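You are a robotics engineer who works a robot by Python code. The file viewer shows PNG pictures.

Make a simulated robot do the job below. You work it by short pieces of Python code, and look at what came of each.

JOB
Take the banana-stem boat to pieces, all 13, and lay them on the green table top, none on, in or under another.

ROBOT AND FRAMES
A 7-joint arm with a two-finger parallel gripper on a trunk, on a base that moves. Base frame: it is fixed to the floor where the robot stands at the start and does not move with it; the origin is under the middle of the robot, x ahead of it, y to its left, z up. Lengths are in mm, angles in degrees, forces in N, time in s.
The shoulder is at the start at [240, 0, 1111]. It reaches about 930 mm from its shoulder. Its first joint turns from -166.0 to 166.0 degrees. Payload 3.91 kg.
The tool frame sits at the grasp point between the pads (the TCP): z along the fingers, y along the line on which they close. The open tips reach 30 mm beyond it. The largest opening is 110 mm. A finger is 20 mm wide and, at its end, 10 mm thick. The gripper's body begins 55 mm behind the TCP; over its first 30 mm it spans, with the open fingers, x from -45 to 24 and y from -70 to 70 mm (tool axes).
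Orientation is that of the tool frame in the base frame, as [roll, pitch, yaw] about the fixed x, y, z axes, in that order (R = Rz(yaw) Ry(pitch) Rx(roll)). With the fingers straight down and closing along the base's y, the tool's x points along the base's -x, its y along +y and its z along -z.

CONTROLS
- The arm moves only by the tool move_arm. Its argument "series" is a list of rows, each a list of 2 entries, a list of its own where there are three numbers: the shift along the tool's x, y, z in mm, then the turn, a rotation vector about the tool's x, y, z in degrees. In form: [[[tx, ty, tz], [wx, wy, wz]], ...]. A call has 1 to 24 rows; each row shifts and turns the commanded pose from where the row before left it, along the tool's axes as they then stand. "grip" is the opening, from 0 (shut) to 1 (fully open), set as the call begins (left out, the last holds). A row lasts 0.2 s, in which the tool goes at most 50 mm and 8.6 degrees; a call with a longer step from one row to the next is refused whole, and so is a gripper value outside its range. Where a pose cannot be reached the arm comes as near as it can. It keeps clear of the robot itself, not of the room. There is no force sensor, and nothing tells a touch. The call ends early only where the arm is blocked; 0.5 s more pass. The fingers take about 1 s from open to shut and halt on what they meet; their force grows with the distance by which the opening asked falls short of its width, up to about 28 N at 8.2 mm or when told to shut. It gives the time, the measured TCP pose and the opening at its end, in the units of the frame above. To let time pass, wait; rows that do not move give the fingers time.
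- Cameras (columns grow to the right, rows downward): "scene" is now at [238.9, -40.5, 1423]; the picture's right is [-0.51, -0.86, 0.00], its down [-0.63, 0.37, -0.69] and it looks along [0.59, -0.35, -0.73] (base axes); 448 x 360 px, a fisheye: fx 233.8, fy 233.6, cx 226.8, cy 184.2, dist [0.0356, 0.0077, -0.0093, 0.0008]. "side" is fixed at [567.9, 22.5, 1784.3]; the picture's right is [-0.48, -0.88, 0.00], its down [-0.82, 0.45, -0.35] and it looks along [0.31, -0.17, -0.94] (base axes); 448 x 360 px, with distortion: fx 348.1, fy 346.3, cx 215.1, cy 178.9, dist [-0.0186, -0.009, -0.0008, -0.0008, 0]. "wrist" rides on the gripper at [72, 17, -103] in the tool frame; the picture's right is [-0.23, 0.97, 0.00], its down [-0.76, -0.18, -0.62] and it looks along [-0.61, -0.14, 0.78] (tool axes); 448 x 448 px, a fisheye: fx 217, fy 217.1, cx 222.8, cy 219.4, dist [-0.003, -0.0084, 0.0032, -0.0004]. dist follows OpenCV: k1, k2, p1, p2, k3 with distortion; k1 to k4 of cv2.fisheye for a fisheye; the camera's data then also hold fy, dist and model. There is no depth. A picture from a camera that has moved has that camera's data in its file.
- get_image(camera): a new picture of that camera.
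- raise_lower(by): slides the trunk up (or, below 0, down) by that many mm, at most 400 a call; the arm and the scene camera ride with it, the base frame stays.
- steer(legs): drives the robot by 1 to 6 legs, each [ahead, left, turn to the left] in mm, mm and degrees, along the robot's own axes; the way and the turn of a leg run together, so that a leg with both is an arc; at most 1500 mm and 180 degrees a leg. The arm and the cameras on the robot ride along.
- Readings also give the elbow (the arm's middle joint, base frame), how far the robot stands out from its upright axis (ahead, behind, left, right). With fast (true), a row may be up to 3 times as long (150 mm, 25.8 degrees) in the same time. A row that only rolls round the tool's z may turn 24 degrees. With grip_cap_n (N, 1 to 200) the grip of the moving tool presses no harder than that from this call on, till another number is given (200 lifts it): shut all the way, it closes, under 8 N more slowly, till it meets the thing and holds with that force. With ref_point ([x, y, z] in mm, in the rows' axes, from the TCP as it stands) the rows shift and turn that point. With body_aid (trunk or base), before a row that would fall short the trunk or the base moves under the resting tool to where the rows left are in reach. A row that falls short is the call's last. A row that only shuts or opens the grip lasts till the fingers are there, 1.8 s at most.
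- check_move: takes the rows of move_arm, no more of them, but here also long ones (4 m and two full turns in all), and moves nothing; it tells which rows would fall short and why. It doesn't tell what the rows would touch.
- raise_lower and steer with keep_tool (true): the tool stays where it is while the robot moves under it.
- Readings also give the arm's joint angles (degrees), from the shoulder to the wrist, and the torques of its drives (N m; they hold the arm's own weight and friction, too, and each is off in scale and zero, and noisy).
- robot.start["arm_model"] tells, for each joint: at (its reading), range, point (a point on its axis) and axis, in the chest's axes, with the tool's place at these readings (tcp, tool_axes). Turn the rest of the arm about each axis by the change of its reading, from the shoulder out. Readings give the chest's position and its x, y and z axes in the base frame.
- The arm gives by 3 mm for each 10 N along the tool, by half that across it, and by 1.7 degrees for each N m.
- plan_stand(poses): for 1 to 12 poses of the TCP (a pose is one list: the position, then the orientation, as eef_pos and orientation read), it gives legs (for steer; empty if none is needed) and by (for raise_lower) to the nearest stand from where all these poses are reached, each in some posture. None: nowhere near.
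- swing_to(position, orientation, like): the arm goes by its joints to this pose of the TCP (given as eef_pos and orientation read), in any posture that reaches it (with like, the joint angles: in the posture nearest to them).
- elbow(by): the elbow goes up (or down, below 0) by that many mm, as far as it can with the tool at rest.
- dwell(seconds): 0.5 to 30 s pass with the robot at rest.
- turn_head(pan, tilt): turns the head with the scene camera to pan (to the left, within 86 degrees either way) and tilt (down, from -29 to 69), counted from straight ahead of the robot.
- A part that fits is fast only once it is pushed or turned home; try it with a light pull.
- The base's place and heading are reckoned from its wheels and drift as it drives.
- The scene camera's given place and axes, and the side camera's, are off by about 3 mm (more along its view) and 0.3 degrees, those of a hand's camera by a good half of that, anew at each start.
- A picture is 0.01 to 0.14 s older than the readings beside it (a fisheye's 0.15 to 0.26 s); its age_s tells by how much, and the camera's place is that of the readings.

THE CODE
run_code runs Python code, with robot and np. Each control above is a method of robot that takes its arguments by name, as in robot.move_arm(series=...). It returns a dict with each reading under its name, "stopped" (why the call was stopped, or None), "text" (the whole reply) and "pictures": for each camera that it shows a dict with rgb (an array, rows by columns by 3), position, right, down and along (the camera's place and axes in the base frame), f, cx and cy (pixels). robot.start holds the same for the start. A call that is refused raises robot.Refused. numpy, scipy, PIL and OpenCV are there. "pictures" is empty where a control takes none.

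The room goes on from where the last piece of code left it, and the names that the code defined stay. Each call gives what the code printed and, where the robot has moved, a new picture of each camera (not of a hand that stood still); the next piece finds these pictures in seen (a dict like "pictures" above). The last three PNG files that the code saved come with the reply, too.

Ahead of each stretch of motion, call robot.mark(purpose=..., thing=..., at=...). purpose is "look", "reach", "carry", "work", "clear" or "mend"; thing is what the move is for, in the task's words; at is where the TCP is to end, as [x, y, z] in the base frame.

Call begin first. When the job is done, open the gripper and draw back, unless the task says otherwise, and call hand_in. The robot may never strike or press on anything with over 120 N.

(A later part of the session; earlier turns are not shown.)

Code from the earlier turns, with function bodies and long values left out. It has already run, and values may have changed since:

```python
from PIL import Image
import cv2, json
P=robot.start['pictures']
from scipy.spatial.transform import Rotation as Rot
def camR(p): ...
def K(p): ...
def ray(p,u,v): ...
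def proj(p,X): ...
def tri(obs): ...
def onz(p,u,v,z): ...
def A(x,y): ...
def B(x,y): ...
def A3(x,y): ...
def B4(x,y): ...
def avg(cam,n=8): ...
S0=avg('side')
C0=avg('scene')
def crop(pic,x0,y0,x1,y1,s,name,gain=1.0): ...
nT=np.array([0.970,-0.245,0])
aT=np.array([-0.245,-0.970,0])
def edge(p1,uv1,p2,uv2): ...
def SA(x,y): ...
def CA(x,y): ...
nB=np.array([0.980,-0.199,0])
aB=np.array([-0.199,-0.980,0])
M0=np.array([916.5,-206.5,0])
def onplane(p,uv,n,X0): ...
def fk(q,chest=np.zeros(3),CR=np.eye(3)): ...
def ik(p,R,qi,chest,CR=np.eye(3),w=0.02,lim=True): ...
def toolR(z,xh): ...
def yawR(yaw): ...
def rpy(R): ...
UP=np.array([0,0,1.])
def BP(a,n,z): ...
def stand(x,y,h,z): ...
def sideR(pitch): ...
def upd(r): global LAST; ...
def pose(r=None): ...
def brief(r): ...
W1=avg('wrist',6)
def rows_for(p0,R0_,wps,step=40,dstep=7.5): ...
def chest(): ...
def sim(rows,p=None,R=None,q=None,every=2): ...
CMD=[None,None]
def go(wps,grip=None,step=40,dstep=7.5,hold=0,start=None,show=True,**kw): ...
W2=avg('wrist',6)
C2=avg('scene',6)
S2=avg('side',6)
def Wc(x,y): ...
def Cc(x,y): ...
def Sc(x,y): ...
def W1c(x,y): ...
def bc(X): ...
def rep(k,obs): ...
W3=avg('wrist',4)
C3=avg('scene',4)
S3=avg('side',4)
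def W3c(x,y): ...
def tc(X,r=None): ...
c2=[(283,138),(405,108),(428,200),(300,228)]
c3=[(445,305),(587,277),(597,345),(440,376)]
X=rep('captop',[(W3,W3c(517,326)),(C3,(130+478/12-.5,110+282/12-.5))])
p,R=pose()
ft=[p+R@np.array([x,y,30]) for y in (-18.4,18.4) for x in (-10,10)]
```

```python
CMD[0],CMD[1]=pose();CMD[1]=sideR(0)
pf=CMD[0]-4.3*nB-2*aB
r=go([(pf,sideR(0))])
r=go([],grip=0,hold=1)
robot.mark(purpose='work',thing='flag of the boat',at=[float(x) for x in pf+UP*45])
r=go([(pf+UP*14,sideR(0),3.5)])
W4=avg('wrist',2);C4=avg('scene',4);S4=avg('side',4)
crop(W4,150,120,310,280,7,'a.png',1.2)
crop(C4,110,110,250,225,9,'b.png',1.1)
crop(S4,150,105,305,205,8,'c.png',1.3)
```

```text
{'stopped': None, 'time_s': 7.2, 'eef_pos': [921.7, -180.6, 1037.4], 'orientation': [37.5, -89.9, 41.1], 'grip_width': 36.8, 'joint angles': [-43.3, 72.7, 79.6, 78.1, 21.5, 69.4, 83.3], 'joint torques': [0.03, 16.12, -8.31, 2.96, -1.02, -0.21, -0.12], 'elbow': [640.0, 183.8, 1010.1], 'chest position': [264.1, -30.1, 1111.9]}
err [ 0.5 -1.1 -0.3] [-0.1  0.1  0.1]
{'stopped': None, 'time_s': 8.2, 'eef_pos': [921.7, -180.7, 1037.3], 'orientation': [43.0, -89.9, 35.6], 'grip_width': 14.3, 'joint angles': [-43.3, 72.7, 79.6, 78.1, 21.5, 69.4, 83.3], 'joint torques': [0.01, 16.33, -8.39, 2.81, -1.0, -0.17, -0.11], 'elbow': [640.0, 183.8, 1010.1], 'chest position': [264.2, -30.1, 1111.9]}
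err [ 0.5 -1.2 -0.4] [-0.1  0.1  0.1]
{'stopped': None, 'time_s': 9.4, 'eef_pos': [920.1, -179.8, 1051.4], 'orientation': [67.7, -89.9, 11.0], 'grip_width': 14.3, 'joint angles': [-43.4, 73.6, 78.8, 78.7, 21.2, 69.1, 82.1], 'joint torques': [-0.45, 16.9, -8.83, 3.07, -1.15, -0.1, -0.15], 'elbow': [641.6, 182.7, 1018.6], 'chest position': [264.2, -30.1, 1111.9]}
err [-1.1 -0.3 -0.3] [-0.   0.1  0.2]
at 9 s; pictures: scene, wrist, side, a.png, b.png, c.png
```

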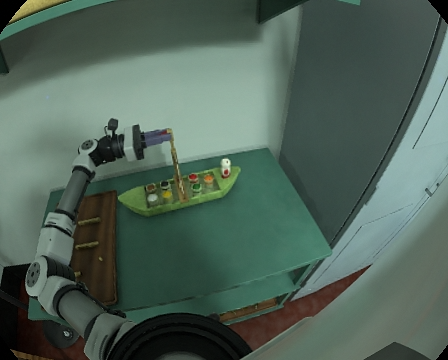

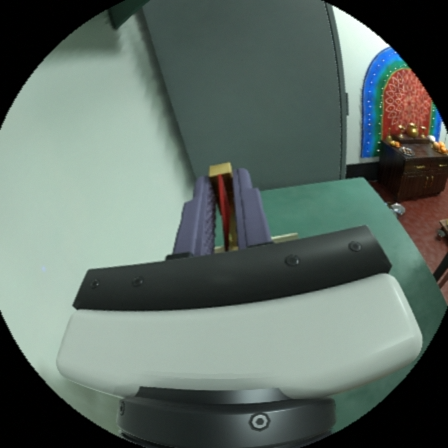

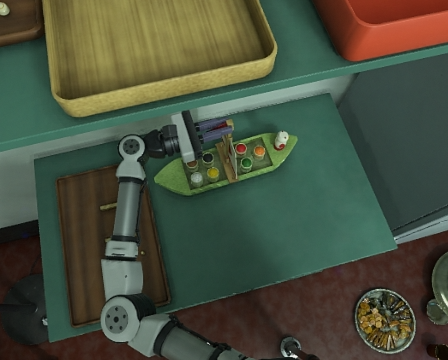

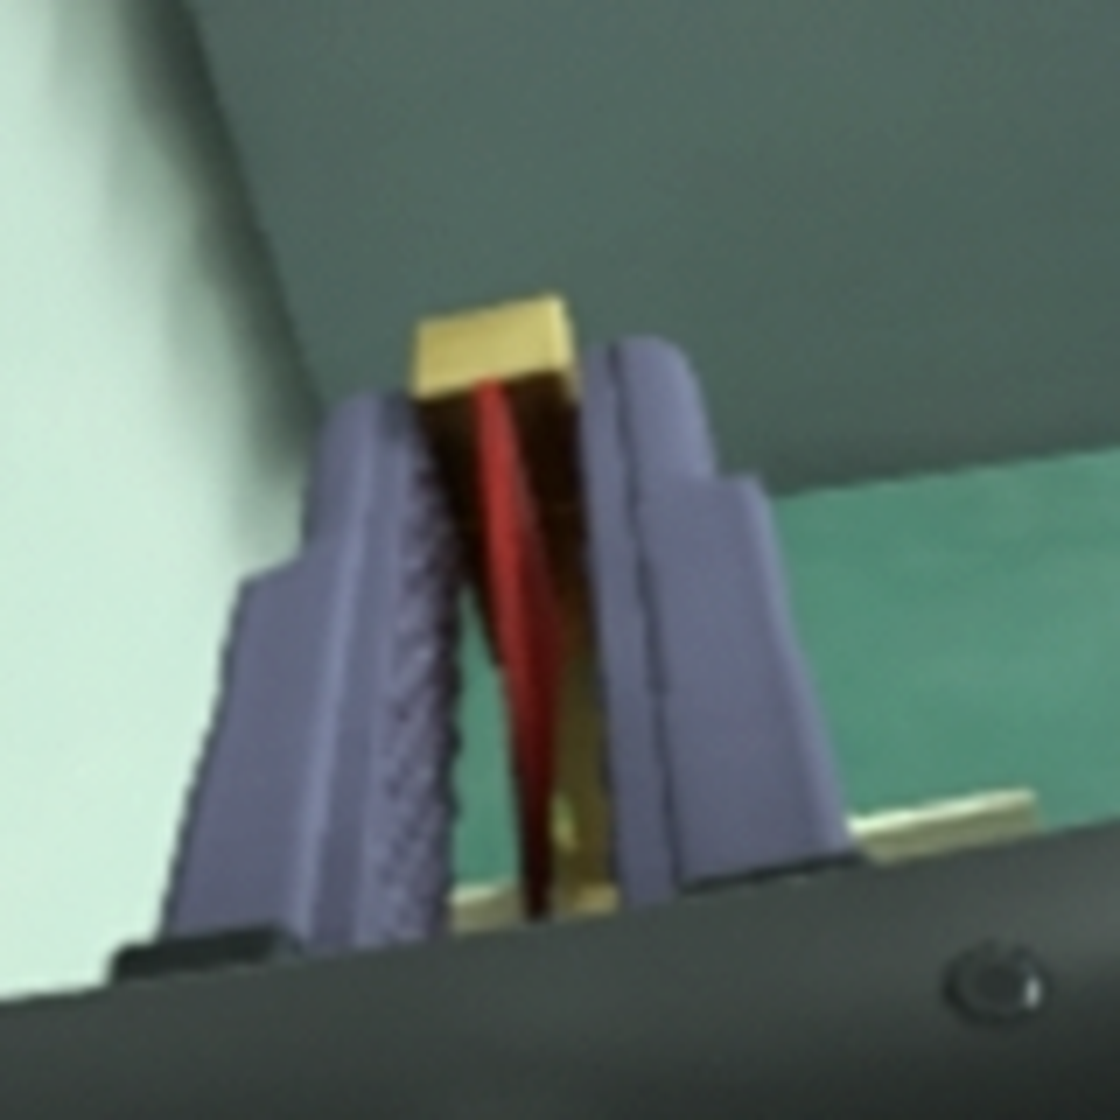

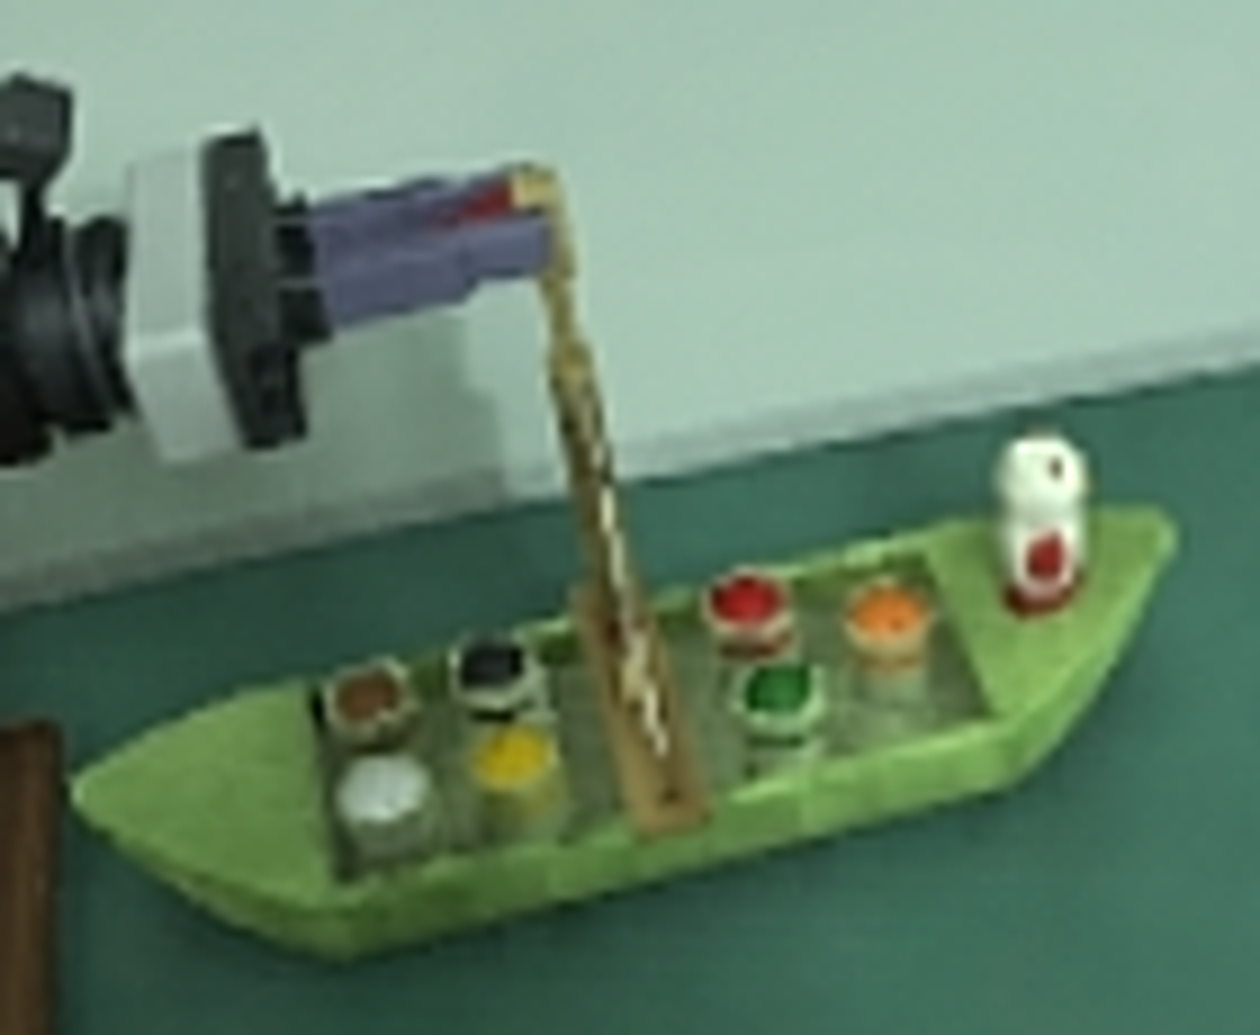

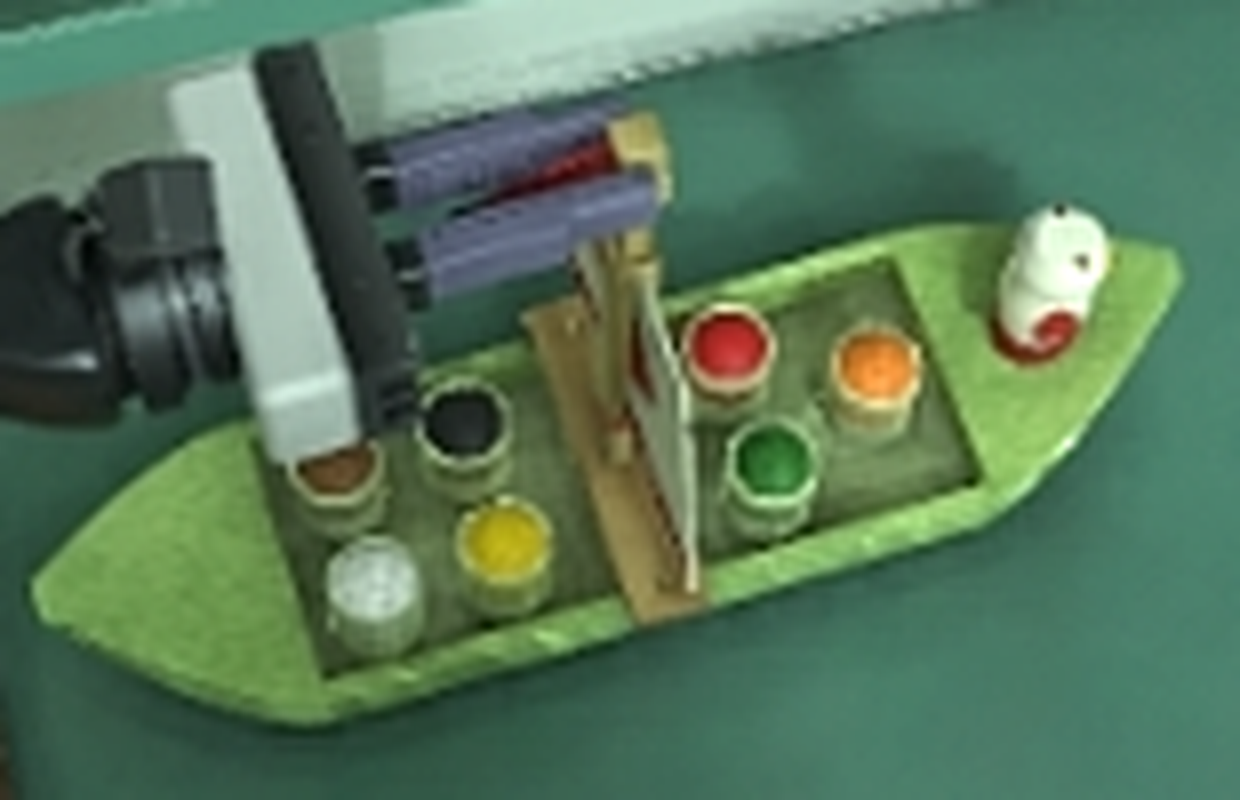

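```python
def sheet(items,name,s=10,h=12):
    ims=[]
    for p,X in items:
        u,v=proj(p,X)[0];x0,y0=int(round(u))-h,int(round(v))-h
        im=np.array(Image.fromarray(p['rgb']).crop((x0,y0,x0+2*h,y0+2*h)).resize((2*h*s,2*h*s),Image.BICUBIC)).astype(float)
        im=np.clip(im*1.3,0,255).astype(np.uint8).copy()
        cv2.circle(im,(int((u-x0+.5)*s),int((v-y0+.5)*s)),3,(255,0,255),-1);ims.append(im)
    n=4;rows=[]
    while len(ims)%n: ims.append(np.zeros_like(ims[0]))
    Image.fromarray(np.vstack([np.hstack(ims[i:i+n]) for i in range(0,len(ims),n)])).save(name)
W0=P['wrist']
FR=np.array([986.4,-647.7,789]);NR=np.array([461,-512.4,789]);NL=np.array([704.4,445.9,789])
sheet([(S0,FR),(C0,FR),(C2,FR),(W2,FR),(S0,NR),(C0,NR),(C2,NR),(W2,NR),(S0,NL),(C0,NL),(W0,NL),(W1,NL)],'a.png',s=12)
for nm,X in (('FR',FR),('NR',NR),('NL',NL)):
    print(nm,[proj(p,X)[0] for p in (S0,C0,C2,W2,W0,W1)])
```

```text
FR [array([329.1,  92.6]), array([256.6, 131.3]), array([268. , 146.5]), array([167. ,  90.3]), array([ 52.5, 277.9]), array([ 37.6, 258.1])]
NR [array([396.7, 247.6]), array([313.4, 220. ]), array([332.7, 251.3]), array([336.9,  68.2]), array([ -7.8, 168.6]), array([-19.5, 133.2])]
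NL [array([ 48.1, 342.2]), array([ 30.2, 280.8]), array([ 26.8, 316.8]), array([407. , 415.1]), array([337.8, 149.2]), array([348. ,  91.9])]
at 9 s; pictures: a.png
```

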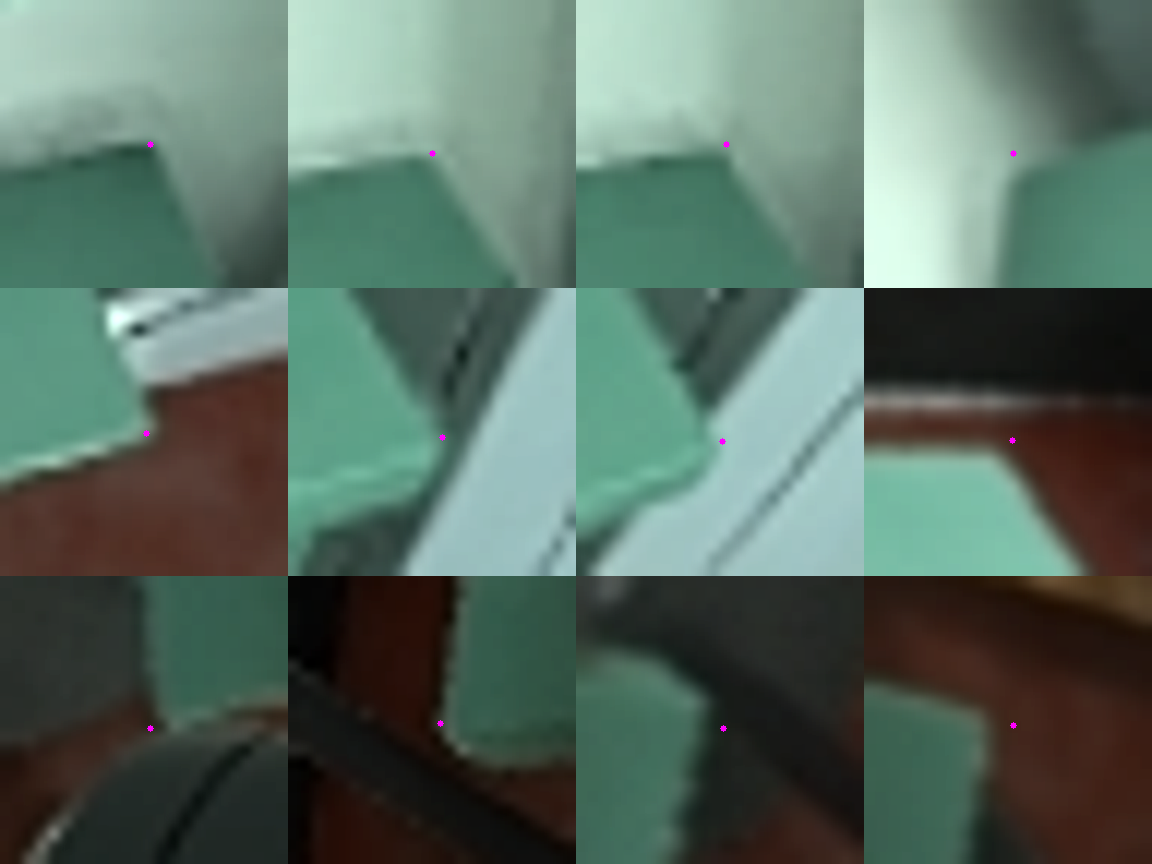

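```python
def t2(X,lst):
    return tri([(p,proj(p,X)[0]+np.array(d)) for p,d in lst])
print(t2(FR,[(S0,(.2,-.2)),(C0,(-.3,0)),(C2,(-.2,.5)),(W2,(.2,2))]))
print(t2(NR,[(S0,(.8,-.1)),(C0,(0,.3)),(C2,(-.5,.7)),(W2,(-1,1.1))]))
print(t2(NL,[(S0,(1.2,0)),(C0,(.3,.5)),(W0,(-1.2,-2)),(W1,(-2.2,-.7))]))
nT=nT/np.linalg.norm(nT);aT=aT/np.linalg.norm(aT)
def TP(u,v,z): return u*nT+v*aT+z*UP
def tcoord(X): return np.array([X@nT,X@aT,X[2]])
RD=sideR(90)
wps=[(pf+UP*48,sideR(0),12),(TP(850,-150,1060),sideR(20)),(TP(810,-215,900),sideR(80)),(TP(810,-215,835),RD,25)]
rows=rows_for(*CMD,wps);print(len(rows));sim(rows);print(robot.check_move(series=rows)['text'])
```

```text
(array([ 989.6, -649.9,  783.6]), [0.728776920920479, 0.5145414676273781, 0.06947579378188015, 0.9708744686542227])
(array([ 461.1, -515.8,  782.6]), [0.9786592195690225, 0.34350972458233814, 0.5693204820901592, 0.2024317009769633])
(array([702.7, 444.4, 786.2]), [0.24247186540379675, 0.569207029016607, 0.8604146647454395, 0.8797169508777098])
18
1 [ 920.1 -179.8 1074.1] q [-43.4  75.3  77.7  79.3  20.3  68.8  80.3] e 0.0 elb [ 641.8  186.4 1028.1] wr [ 960.3   21.2 1073.9]
3 [ 905.  -150.6 1079. ] q [-48.2  78.3  78.8  82.9  21.9  70.2  78. ] e 0.0 elb [ 625.5  211.4 1045.8] wr [ 945.    49.6 1096.7]
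5 [ 874.6  -92.4 1066.2] q [-57.   82.7  81.3  88.5  25.9  74.2  76.4] e 0.0 elb [ 587.8  251.6 1071.2] wr [ 913.5  101.8 1119.1]
7 [ 856.5  -54.1 1039.8] q [-61.9  87.7  84.5  92.1  32.1  76.4  76.1] e 0.0 elb [ 563.7  271.7 1100.7] wr [ 892.3  124.2 1134.3]
9 [850.7 -36.  999.8] q [-63.1  93.3  89.2  95.5  41.1  75.   75.1] e 0.0 elb [ 557.6  275.1 1133.3] wr [ 880.5  112.3 1138.2]
11 [844.8 -17.8 959.8] q [-63.1  99.   94.6 100.   50.9  72.   72. ] e 0.0 elb [ 555.8  272.3 1165.2] wr [ 866.7   90.3 1132.6]
13 [839.    0.4 919.8] q [-61.4 104.4 100.9 104.7  62.   68.3  66.1] e 0.0 elb [ 561.4  261.8 1195. ] wr [ 851.4   60.9 1115.2]
15 [836.    9.5 878.1] q [-57.8 106.8 107.6 107.7  72.2  65.2  58.8] e 0.0 elb [ 577.3  247.  1205.9] wr [ 841.1   32.9 1081.7]
17 [835.9   9.4 834.8] q [-53.2 106.1 113.8 108.2  80.7  63.   52.1] e 0.0 elb [ 598.8  231.5 1198.4] wr [ 836.3    9.5 1039.8]
every row is in reach
at 9 s; pictures: scene, wrist, side
```

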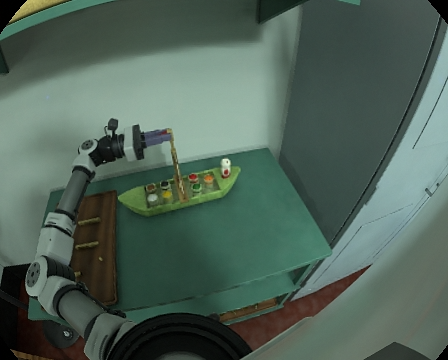

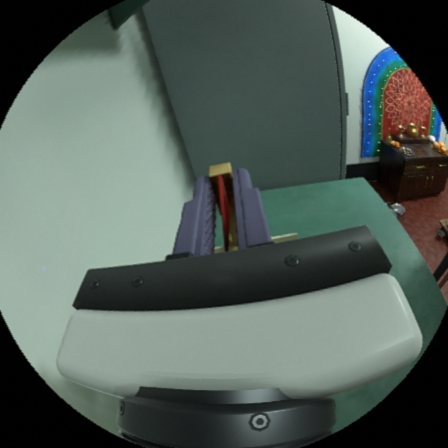

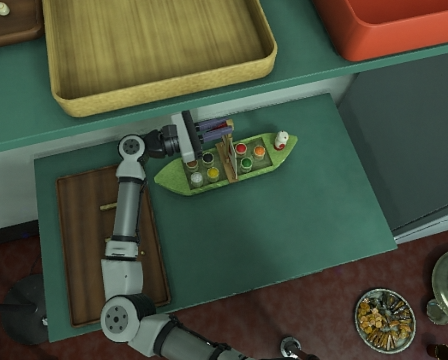

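```python
robot.mark(purpose='carry',thing='flag of the boat',at=[float(x) for x in TP(810,-215,815)])
wps=[(pf+UP*50,sideR(0),12),(TP(850,-150,1060),sideR(20)),(TP(810,-215,900),sideR(80)),(TP(810,-215,826),RD,25)]
r=go(wps)
W5=avg('wrist',3);C5=avg('scene',4);S5=avg('side',4)
crop(W5,100,40,360,300,4,'a.png',1.2)
crop(C5,100,110,250,270,7,'b.png',1.1)
```

```text
{'stopped': None, 'time_s': 13.5, 'eef_pos': [835.6, 8.2, 824.9], 'orientation': [-179.9, -0.3, -101.2], 'grip_width': 14.3, 'joint angles': [-52.5, 106.7, 115.4, 108.1, 80.2, 61.1, 52.1], 'joint torques': [-0.37, 14.2, -7.33, -0.94, 0.05, -0.13, -0.14], 'elbow': [599.7, 226.4, 1197.7], 'chest position': [265.4, -29.8, 1108.1]}
err [-2.4 -1.9 -1.1] [-0.3 -0.   0.3]
at 13 s; pictures: scene, wrist, side, a.png, b.png
```

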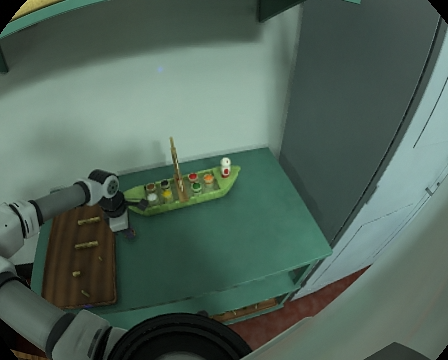

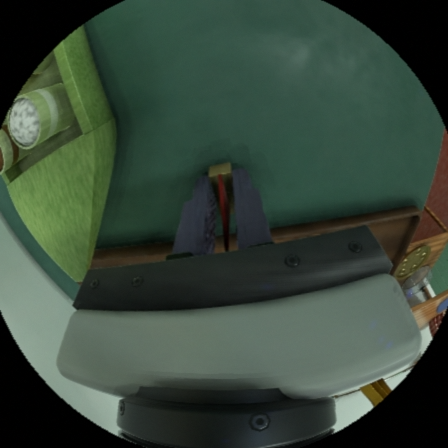

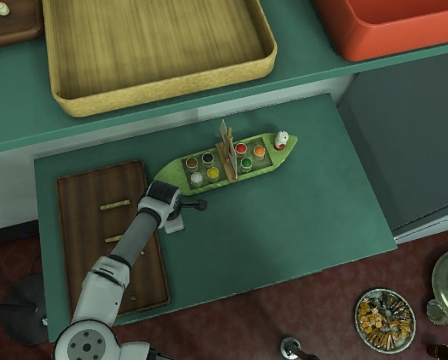

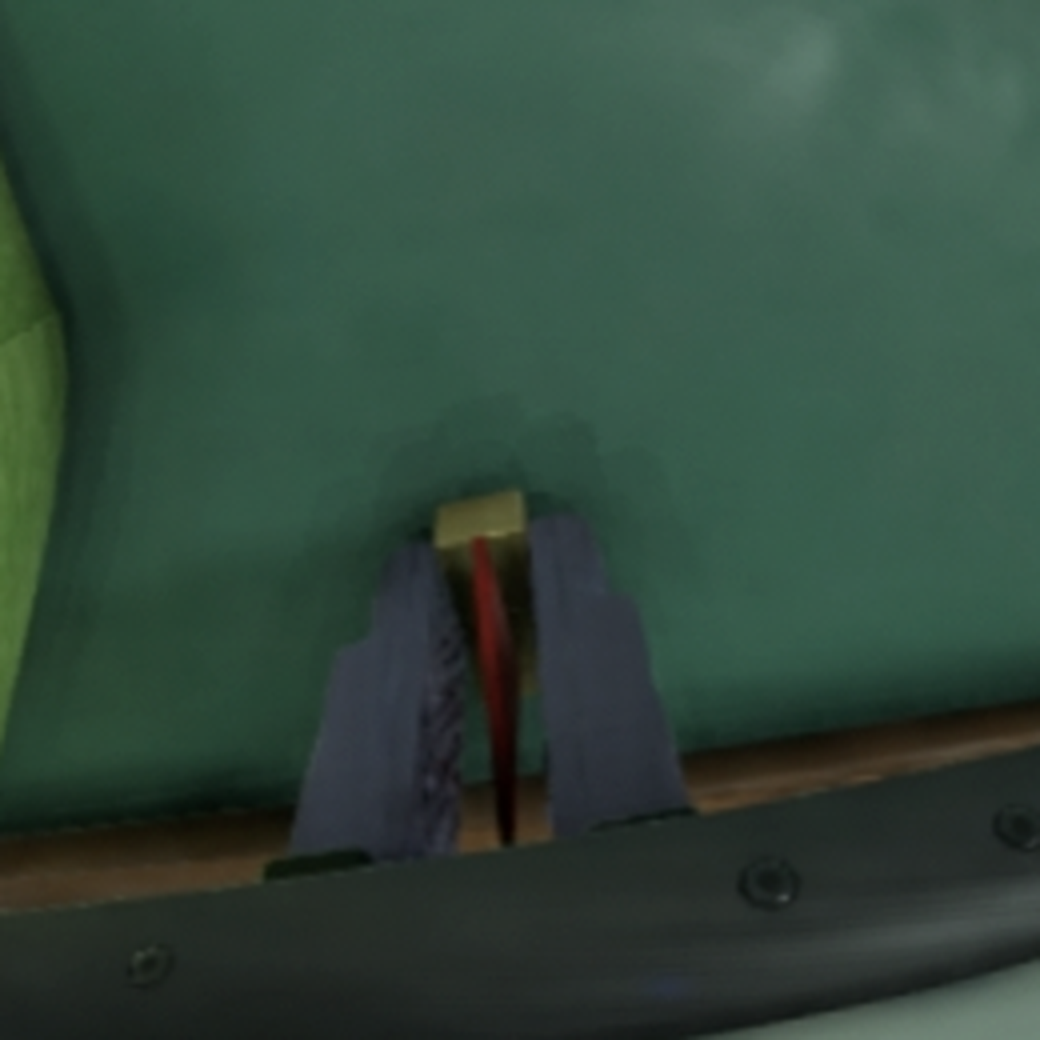

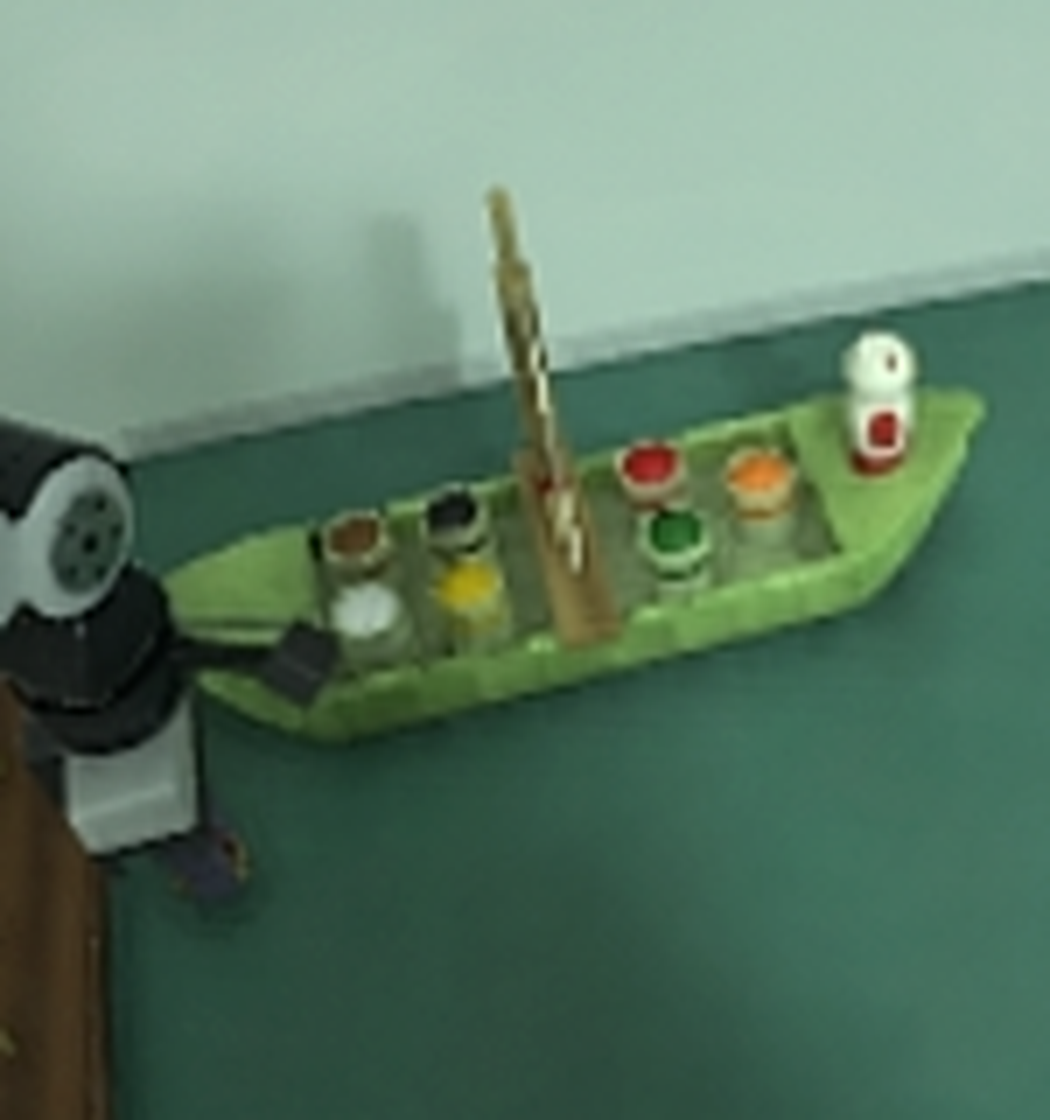

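```python
r=go([(TP(810,-215,814.5),RD,4)])
W6=avg('wrist',3)
crop(W6,170,120,290,240,8,'a.png',1.8)
crop(W5,170,120,290,240,8,'b.png',1.8)
```

```text
{'stopped': None, 'time_s': 14.3, 'eef_pos': [837.5, 9.4, 816.2], 'orientation': [-179.8, 0.3, -101.0], 'grip_width': 14.3, 'joint angles': [-51.8, 106.0, 116.5, 107.7, 81.6, 60.6, 51.3], 'joint torques': [0.12, 13.37, -6.13, -0.62, 0.02, -0.28, -0.11], 'elbow': [604.7, 226.6, 1190.1], 'chest position': [264.9, -29.9, 1108.3]}
err [-0.5 -0.7  1.7] [ 0.3 -0.3  0.5]
at 14 s; pictures: scene, wrist, side, a.png, b.png
```

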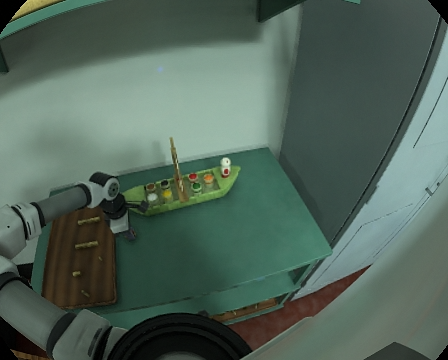

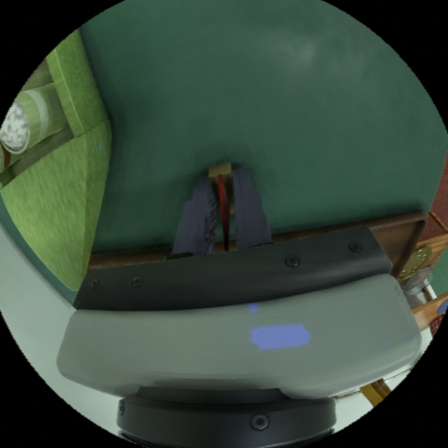

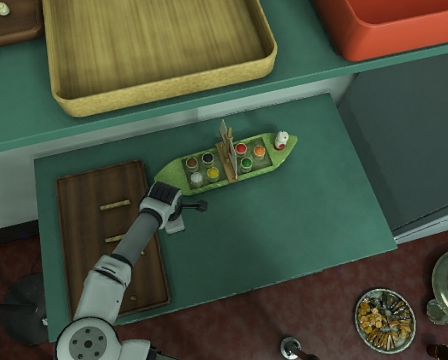

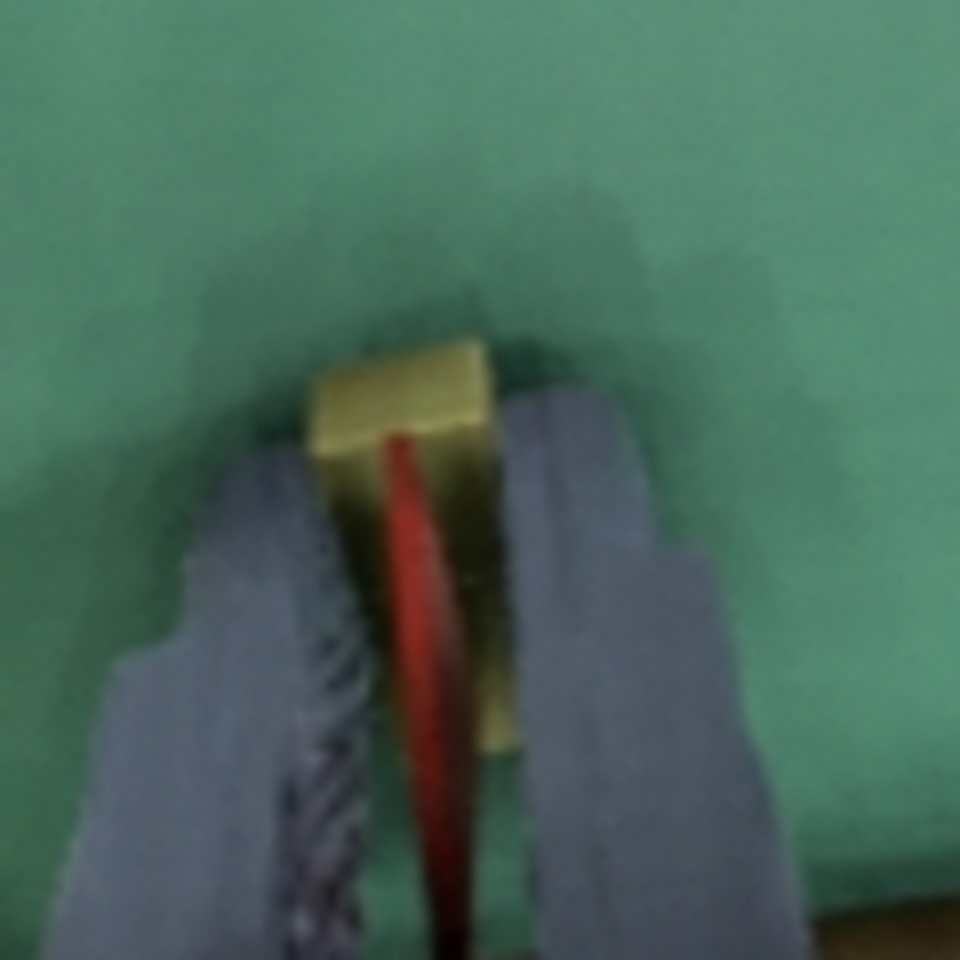

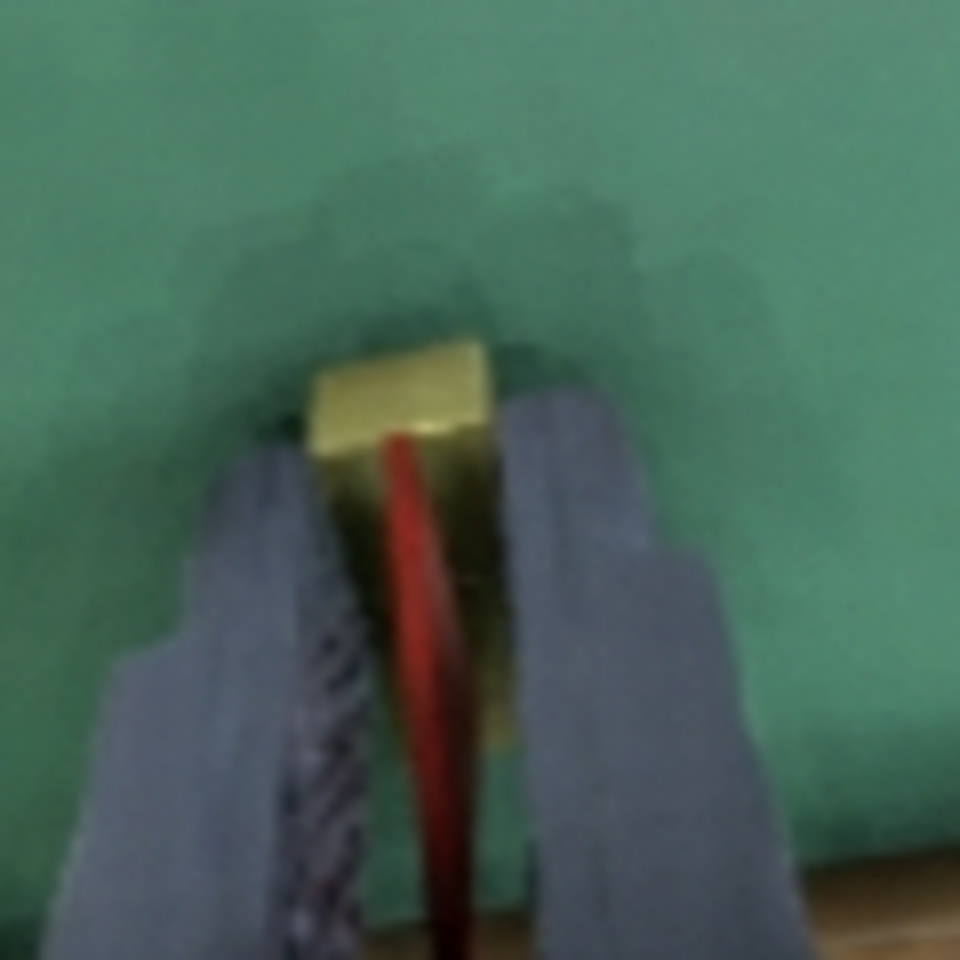

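```python
ZT=784.5
robot.mark(purpose='clear',thing='flag of the boat',at=[float(x) for x in TP(810,-215,900)])
r=go([],grip=0.3,hold=1,show=False)
r=go([(TP(810,-215,900),RD,30)],show=False)
robot.mark(purpose='reach',thing='sail of the boat',at=[float(x) for x in BP(-32.5,-0.7,950)])
r=go([(TP(875,-170,955),sideR(45),40,8),(BP(-75,-0.7,950),sideR(0),40,8),(BP(-55,-0.7,950),sideR(0),10)])
W7=avg('wrist',4);C7=avg('scene',4);S7=avg('side',4)
crop(W7,100,40,360,300,4,'a.png',1.2)
crop(C7,110,130,210,250,9,'b.png',1.1)
crop(S7,160,105,260,205,10,'c.png',1.3)
print(bc(pose()[0]))
```

```text
{'stopped': None, 'time_s': 19.6, 'eef_pos': [924.6, -152.8, 949.5], 'orientation': [-106.3, -89.9, -175.1], 'grip_width': 33.6, 'joint angles': [-43.7, 64.9, 80.4, 71.2, 26.9, 76.2, 89.7], 'joint torques': [-0.23, 15.99, -7.58, 4.1, -0.98, -0.12, -0.16], 'elbow': [623.9, 174.6, 963.1], 'chest position': [264.2, -28.9, 1110.8]}
err [-2.2 -0.3 -0.5] [ 0.  -0.1  0.1]
[-54.2  -2.7 949.5]
at 20 s; pictures: scene, wrist, side, a.png, b.png, c.png
```

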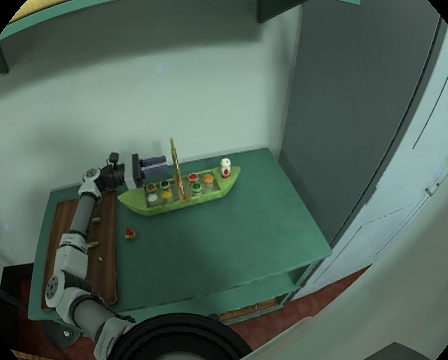

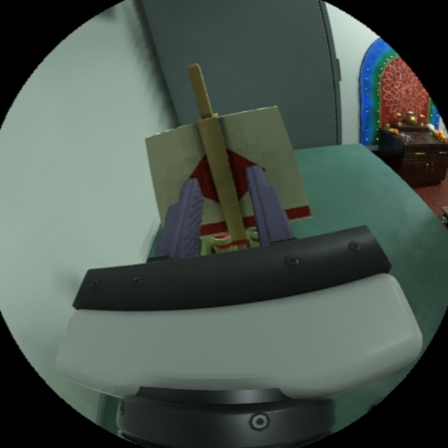

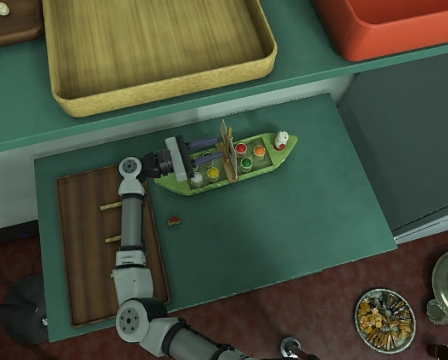

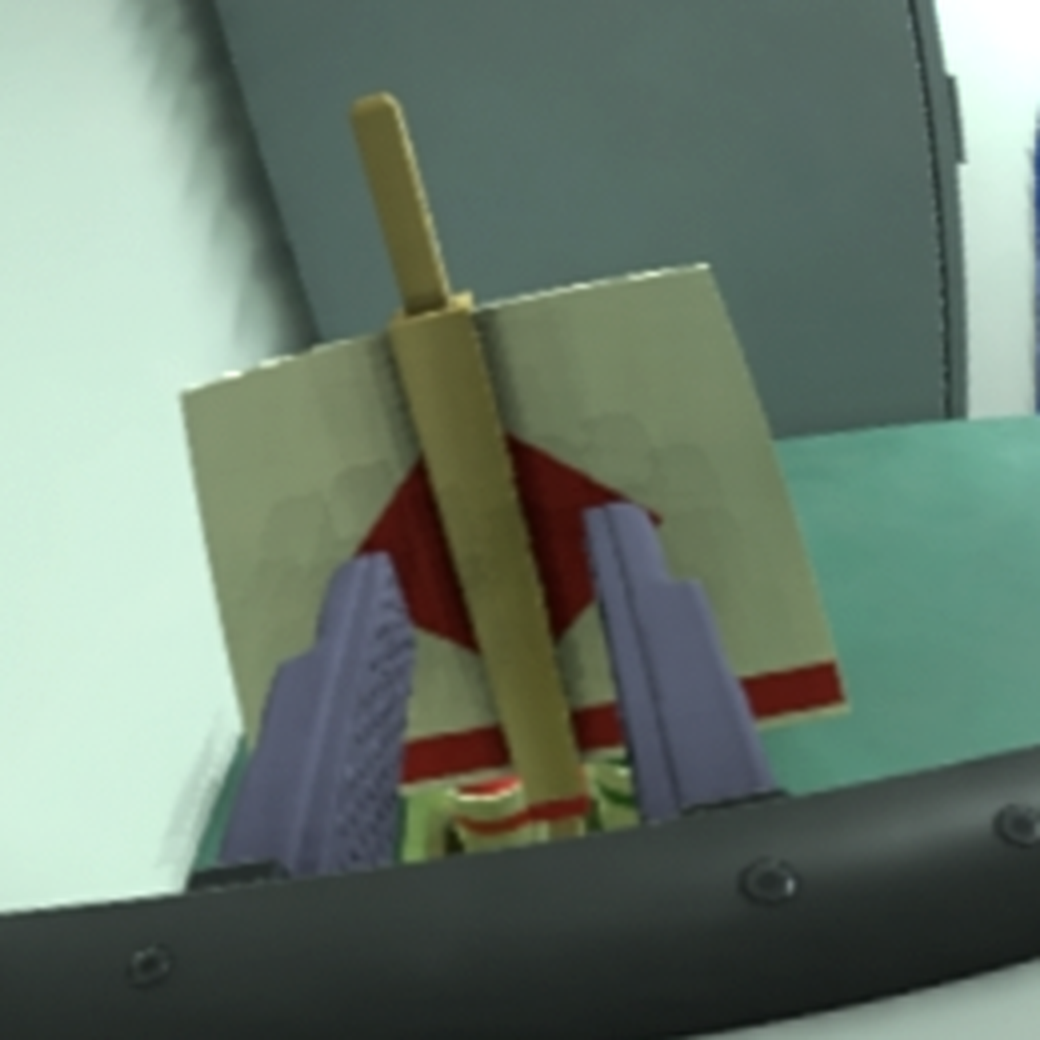

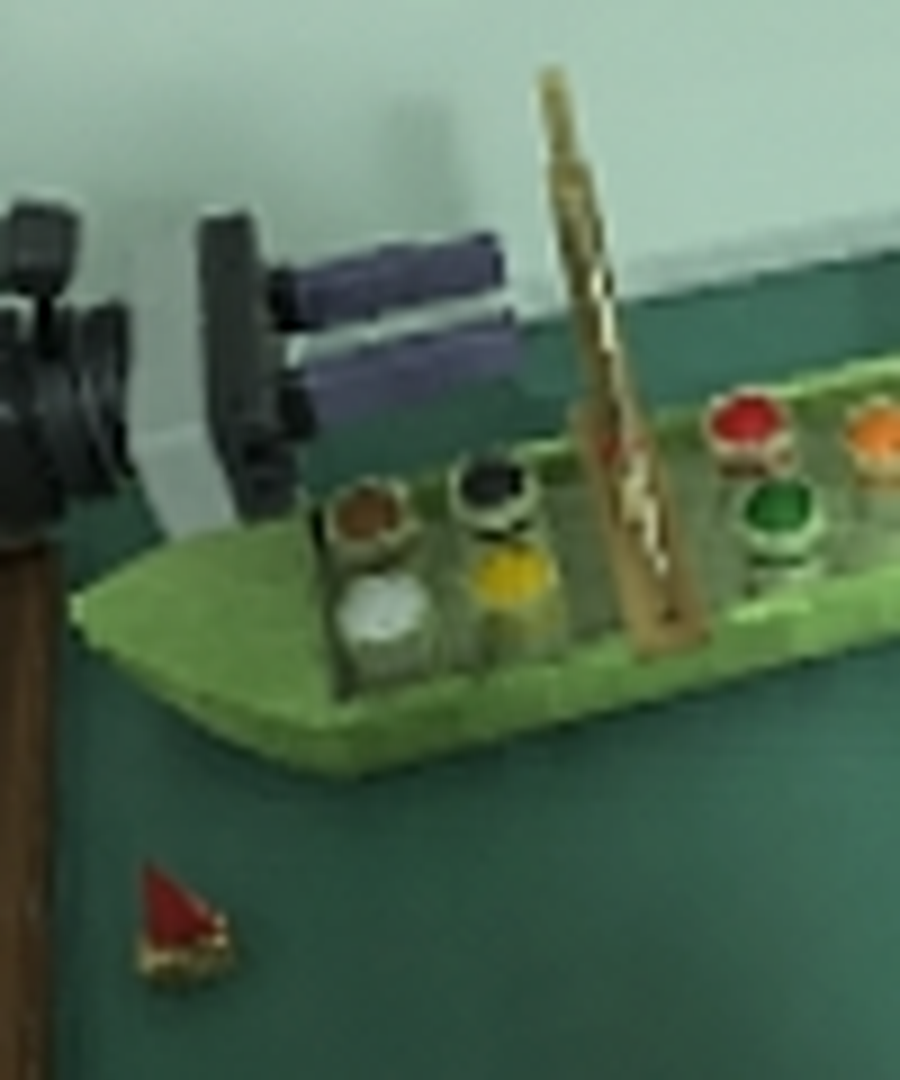

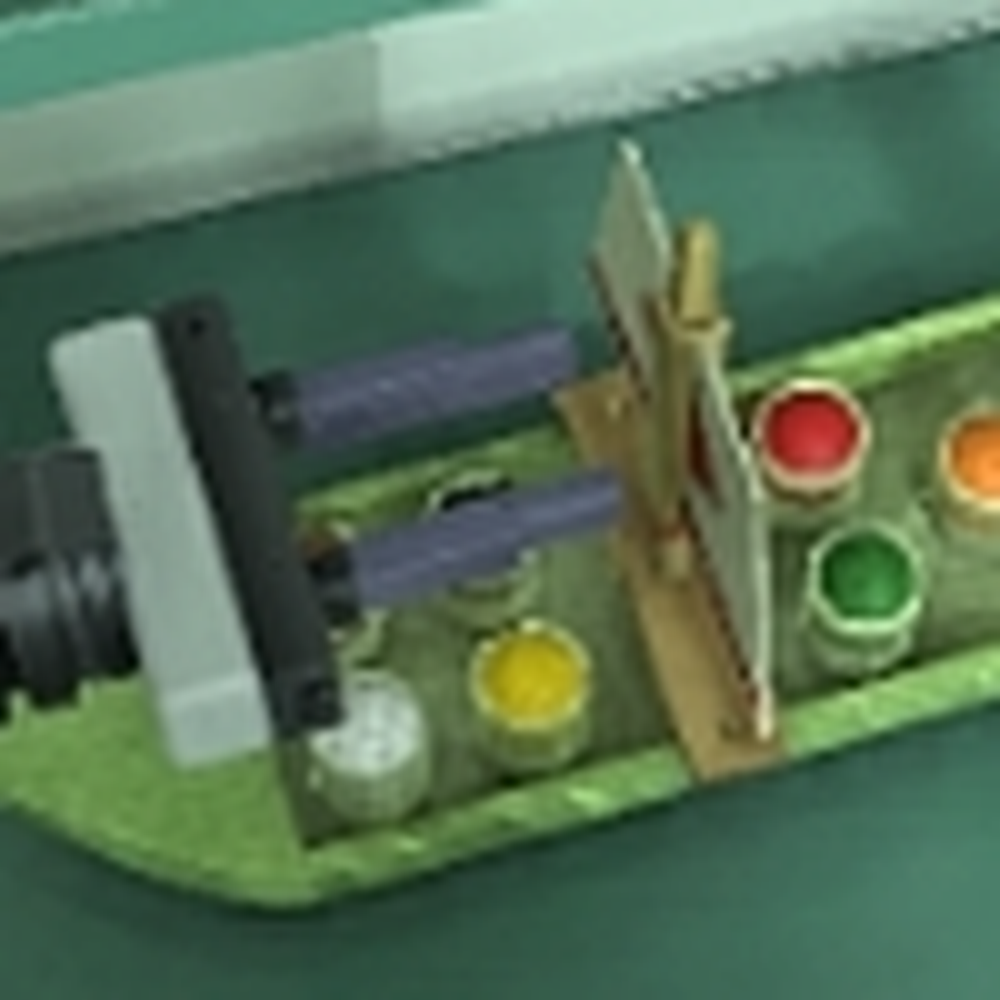

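```python
def W7c(x,y): return (100+x/4-.5,40+y/4-.5)
for k,a,b in [('FT',(82,570),(182,393)),('NT',(858,395),(708,265)),('NB',(995,752),(848,708)),('diamond',(750,626),(662,520)),('sleeve NT',(521,497),(467,309)),('collarN',(634,884),(585,797)),('collarF',(552,897),(527,806))]:
    X=rep(k,[(W2,Wc(*a)),(W7,W7c(*b))]);print('     tool',tc(X))
for k,a,b in [('FT',(628,143),(182,393)),('NT',(757,490),(708,265)),('NB',(767,738),(848,708)),('masttop',(700,228),(374,98))]:
    X=rep(k,[(S7,(160+a[0]/10-.5,105+a[1]/10-.5)),(W7,W7c(*b))]);print('     tool',tc(X))
for uv in [(392,318),(467,309),(527,806),(585,797)]:
    X=onplane(W7,W7c(*uv),aB,BP(-8,0,0));print(bc(X),tc(X))
for uv in [(351,108),(392,100),(406,313),(444,307)]:
    X=onplane(W7,W7c(*uv),aB,BP(-5,0,0));print('mast',bc(X),tc(X))
p,R=pose()
ft=[p+R@np.array([x,y,30]) for y in (-16.8,16.8) for x in (-10,10)]
print('side',(proj(S7,ft)+.5-[160,105])*10)
print('scene',(proj(C7,ft)+.5-[110,130])*9)
```

```text
FT             [ 965.1 -217.3  991.3] boat [  1.   49.8 991.3] [0.9 1.4]
     tool [ 41.7 -52.5  55.2]
NT             [ 864.1 -196.6  991.9] boat [  0.7 -53.3 991.9] [0.  0.1]
     tool [42.5 50.6 54.8]
NB             [ 840.9 -191.7  883. ] boat [  0.6 -77.  883. ] [0.3 0.4]
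     tool [-66.4  74.5  54.7]
diamond        [ 881.2 -198.5  942.4] boat [ -0.8 -36.2 942.4] [0.6 1. ]
     tool [-7.1 33.5 53.4]
sleeve NT      [ 909.1 -198.7  993.2] boat [ -6.2  -8.9 993.2] [0.4 0.8]
     tool [43.8  6.1 48. ]
collarN        [ 909.4 -194.7  879.5] boat [-10.1  -9.3 879.5] [0.3 0.5]
     tool [-69.9   6.7  44.1]
collarF        [ 923.4 -198.7  878.7] boat [ -9.    5.2 878.7] [0.5 0.9]
     tool [-70.8  -7.8  45.3]
FT             [ 966.1 -218.8  991.8] boat [  2.2  51.1 991.8] [0.8 2.5]
     tool [ 42.3 -53.8  56.4]
NT             [ 864.6 -197.8  992.1] boat [  1.8 -52.6 992.1] [0.4 1.4]
     tool [42.8 49.9 55.9]
NB             [ 839.7 -193.4  881.4] boat [  2.5 -77.9 881.4] [0.1 0.3]
     tool [-67.9  75.3  56.6]
masttop        [ 915.  -209.  1035.4] boat [   2.7   -0.9 1035.4] [0.8 2.7]
     tool [85.9 -1.9 56.9]
[ -8.    3.4 995.2] [45.7 -6.1 46.2]
[ -8.   -9.5 993.6] [44.1  6.7 46.2]
[ -8.    4.6 877.8] [-71.7  -7.1  46.3]
[ -8.   -9.6 877.5] [-72.    7.   46.3]
mast [  -5.     0.6 1033.4] [83.9 -3.4 49.2]
mast [  -5.    -6.3 1032.8] [83.3  3.5 49.2]
mast [ -5.    1.2 994.9] [45.5 -4.  49.2]
mast [ -5.   -5.5 994.3] [44.9  2.7 49.2]
side [[576.8 387.5]
 [577.3 353.8]
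 [614.7 495.2]
 [616.  463.3]]
scene [[523.8 296. ]
 [514.1 253.1]
 [537.8 356.9]
 [527.8 313.7]]
at 20 s; pictures: none, as the robot has not moved
```

```python
# camera bias in tool y from the pinched cap
Rc=Rot.from_euler('xyz',[67.7,-89.9,11.0],degrees=True).as_matrix();pc=np.array([920.1,-179.8,1051.4])
print([Rc.T@(onplane(W4,W3c(*uv),Rc[:,0],pc+Rc[:,0]*16.5)-pc) for uv in [(417,325),(560,293),(575,372),(414,402)]])
ps=BP(-31.8,-1.7,950)
r=go([(ps,sideR(0),6)])
W8=avg('wrist',3);C8=avg('scene',4);S8=avg('side',4)
crop(W8,160,110,290,260,7,'a.png',1.3)
crop(C8,140,130,200,210,12,'b.png',1.1)
crop(S8,195,115,255,190,13,'c.png',1.3)
print(bc(pose()[0]))
```

```text
[array([16.5, -6.2, 31.2]), array([16.5,  7.9, 31.5]), array([16.5,  8.7, 13.9]), array([16.5, -5.6, 14.6])]
{'stopped': None, 'time_s': 20.8, 'eef_pos': [922.5, -176.6, 950.5], 'orientation': [-122.0, -89.8, -159.5], 'grip_width': 33.6, 'joint angles': [-42.6, 64.4, 80.4, 73.1, 27.6, 73.5, 89.1], 'joint torques': [-0.31, 15.69, -7.8, 3.92, -1.1, -0.06, -0.15], 'elbow': [630.7, 167.9, 959.0], 'chest position': [264.2, -29.0, 1110.8]}
err [ 1.3 -1.6  0.5] [ 0.1 -0.2 -0. ]
[-30.5  -0.1 950.5]
at 21 s; pictures: scene, wrist, side, a.png, b.png, c.png
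```

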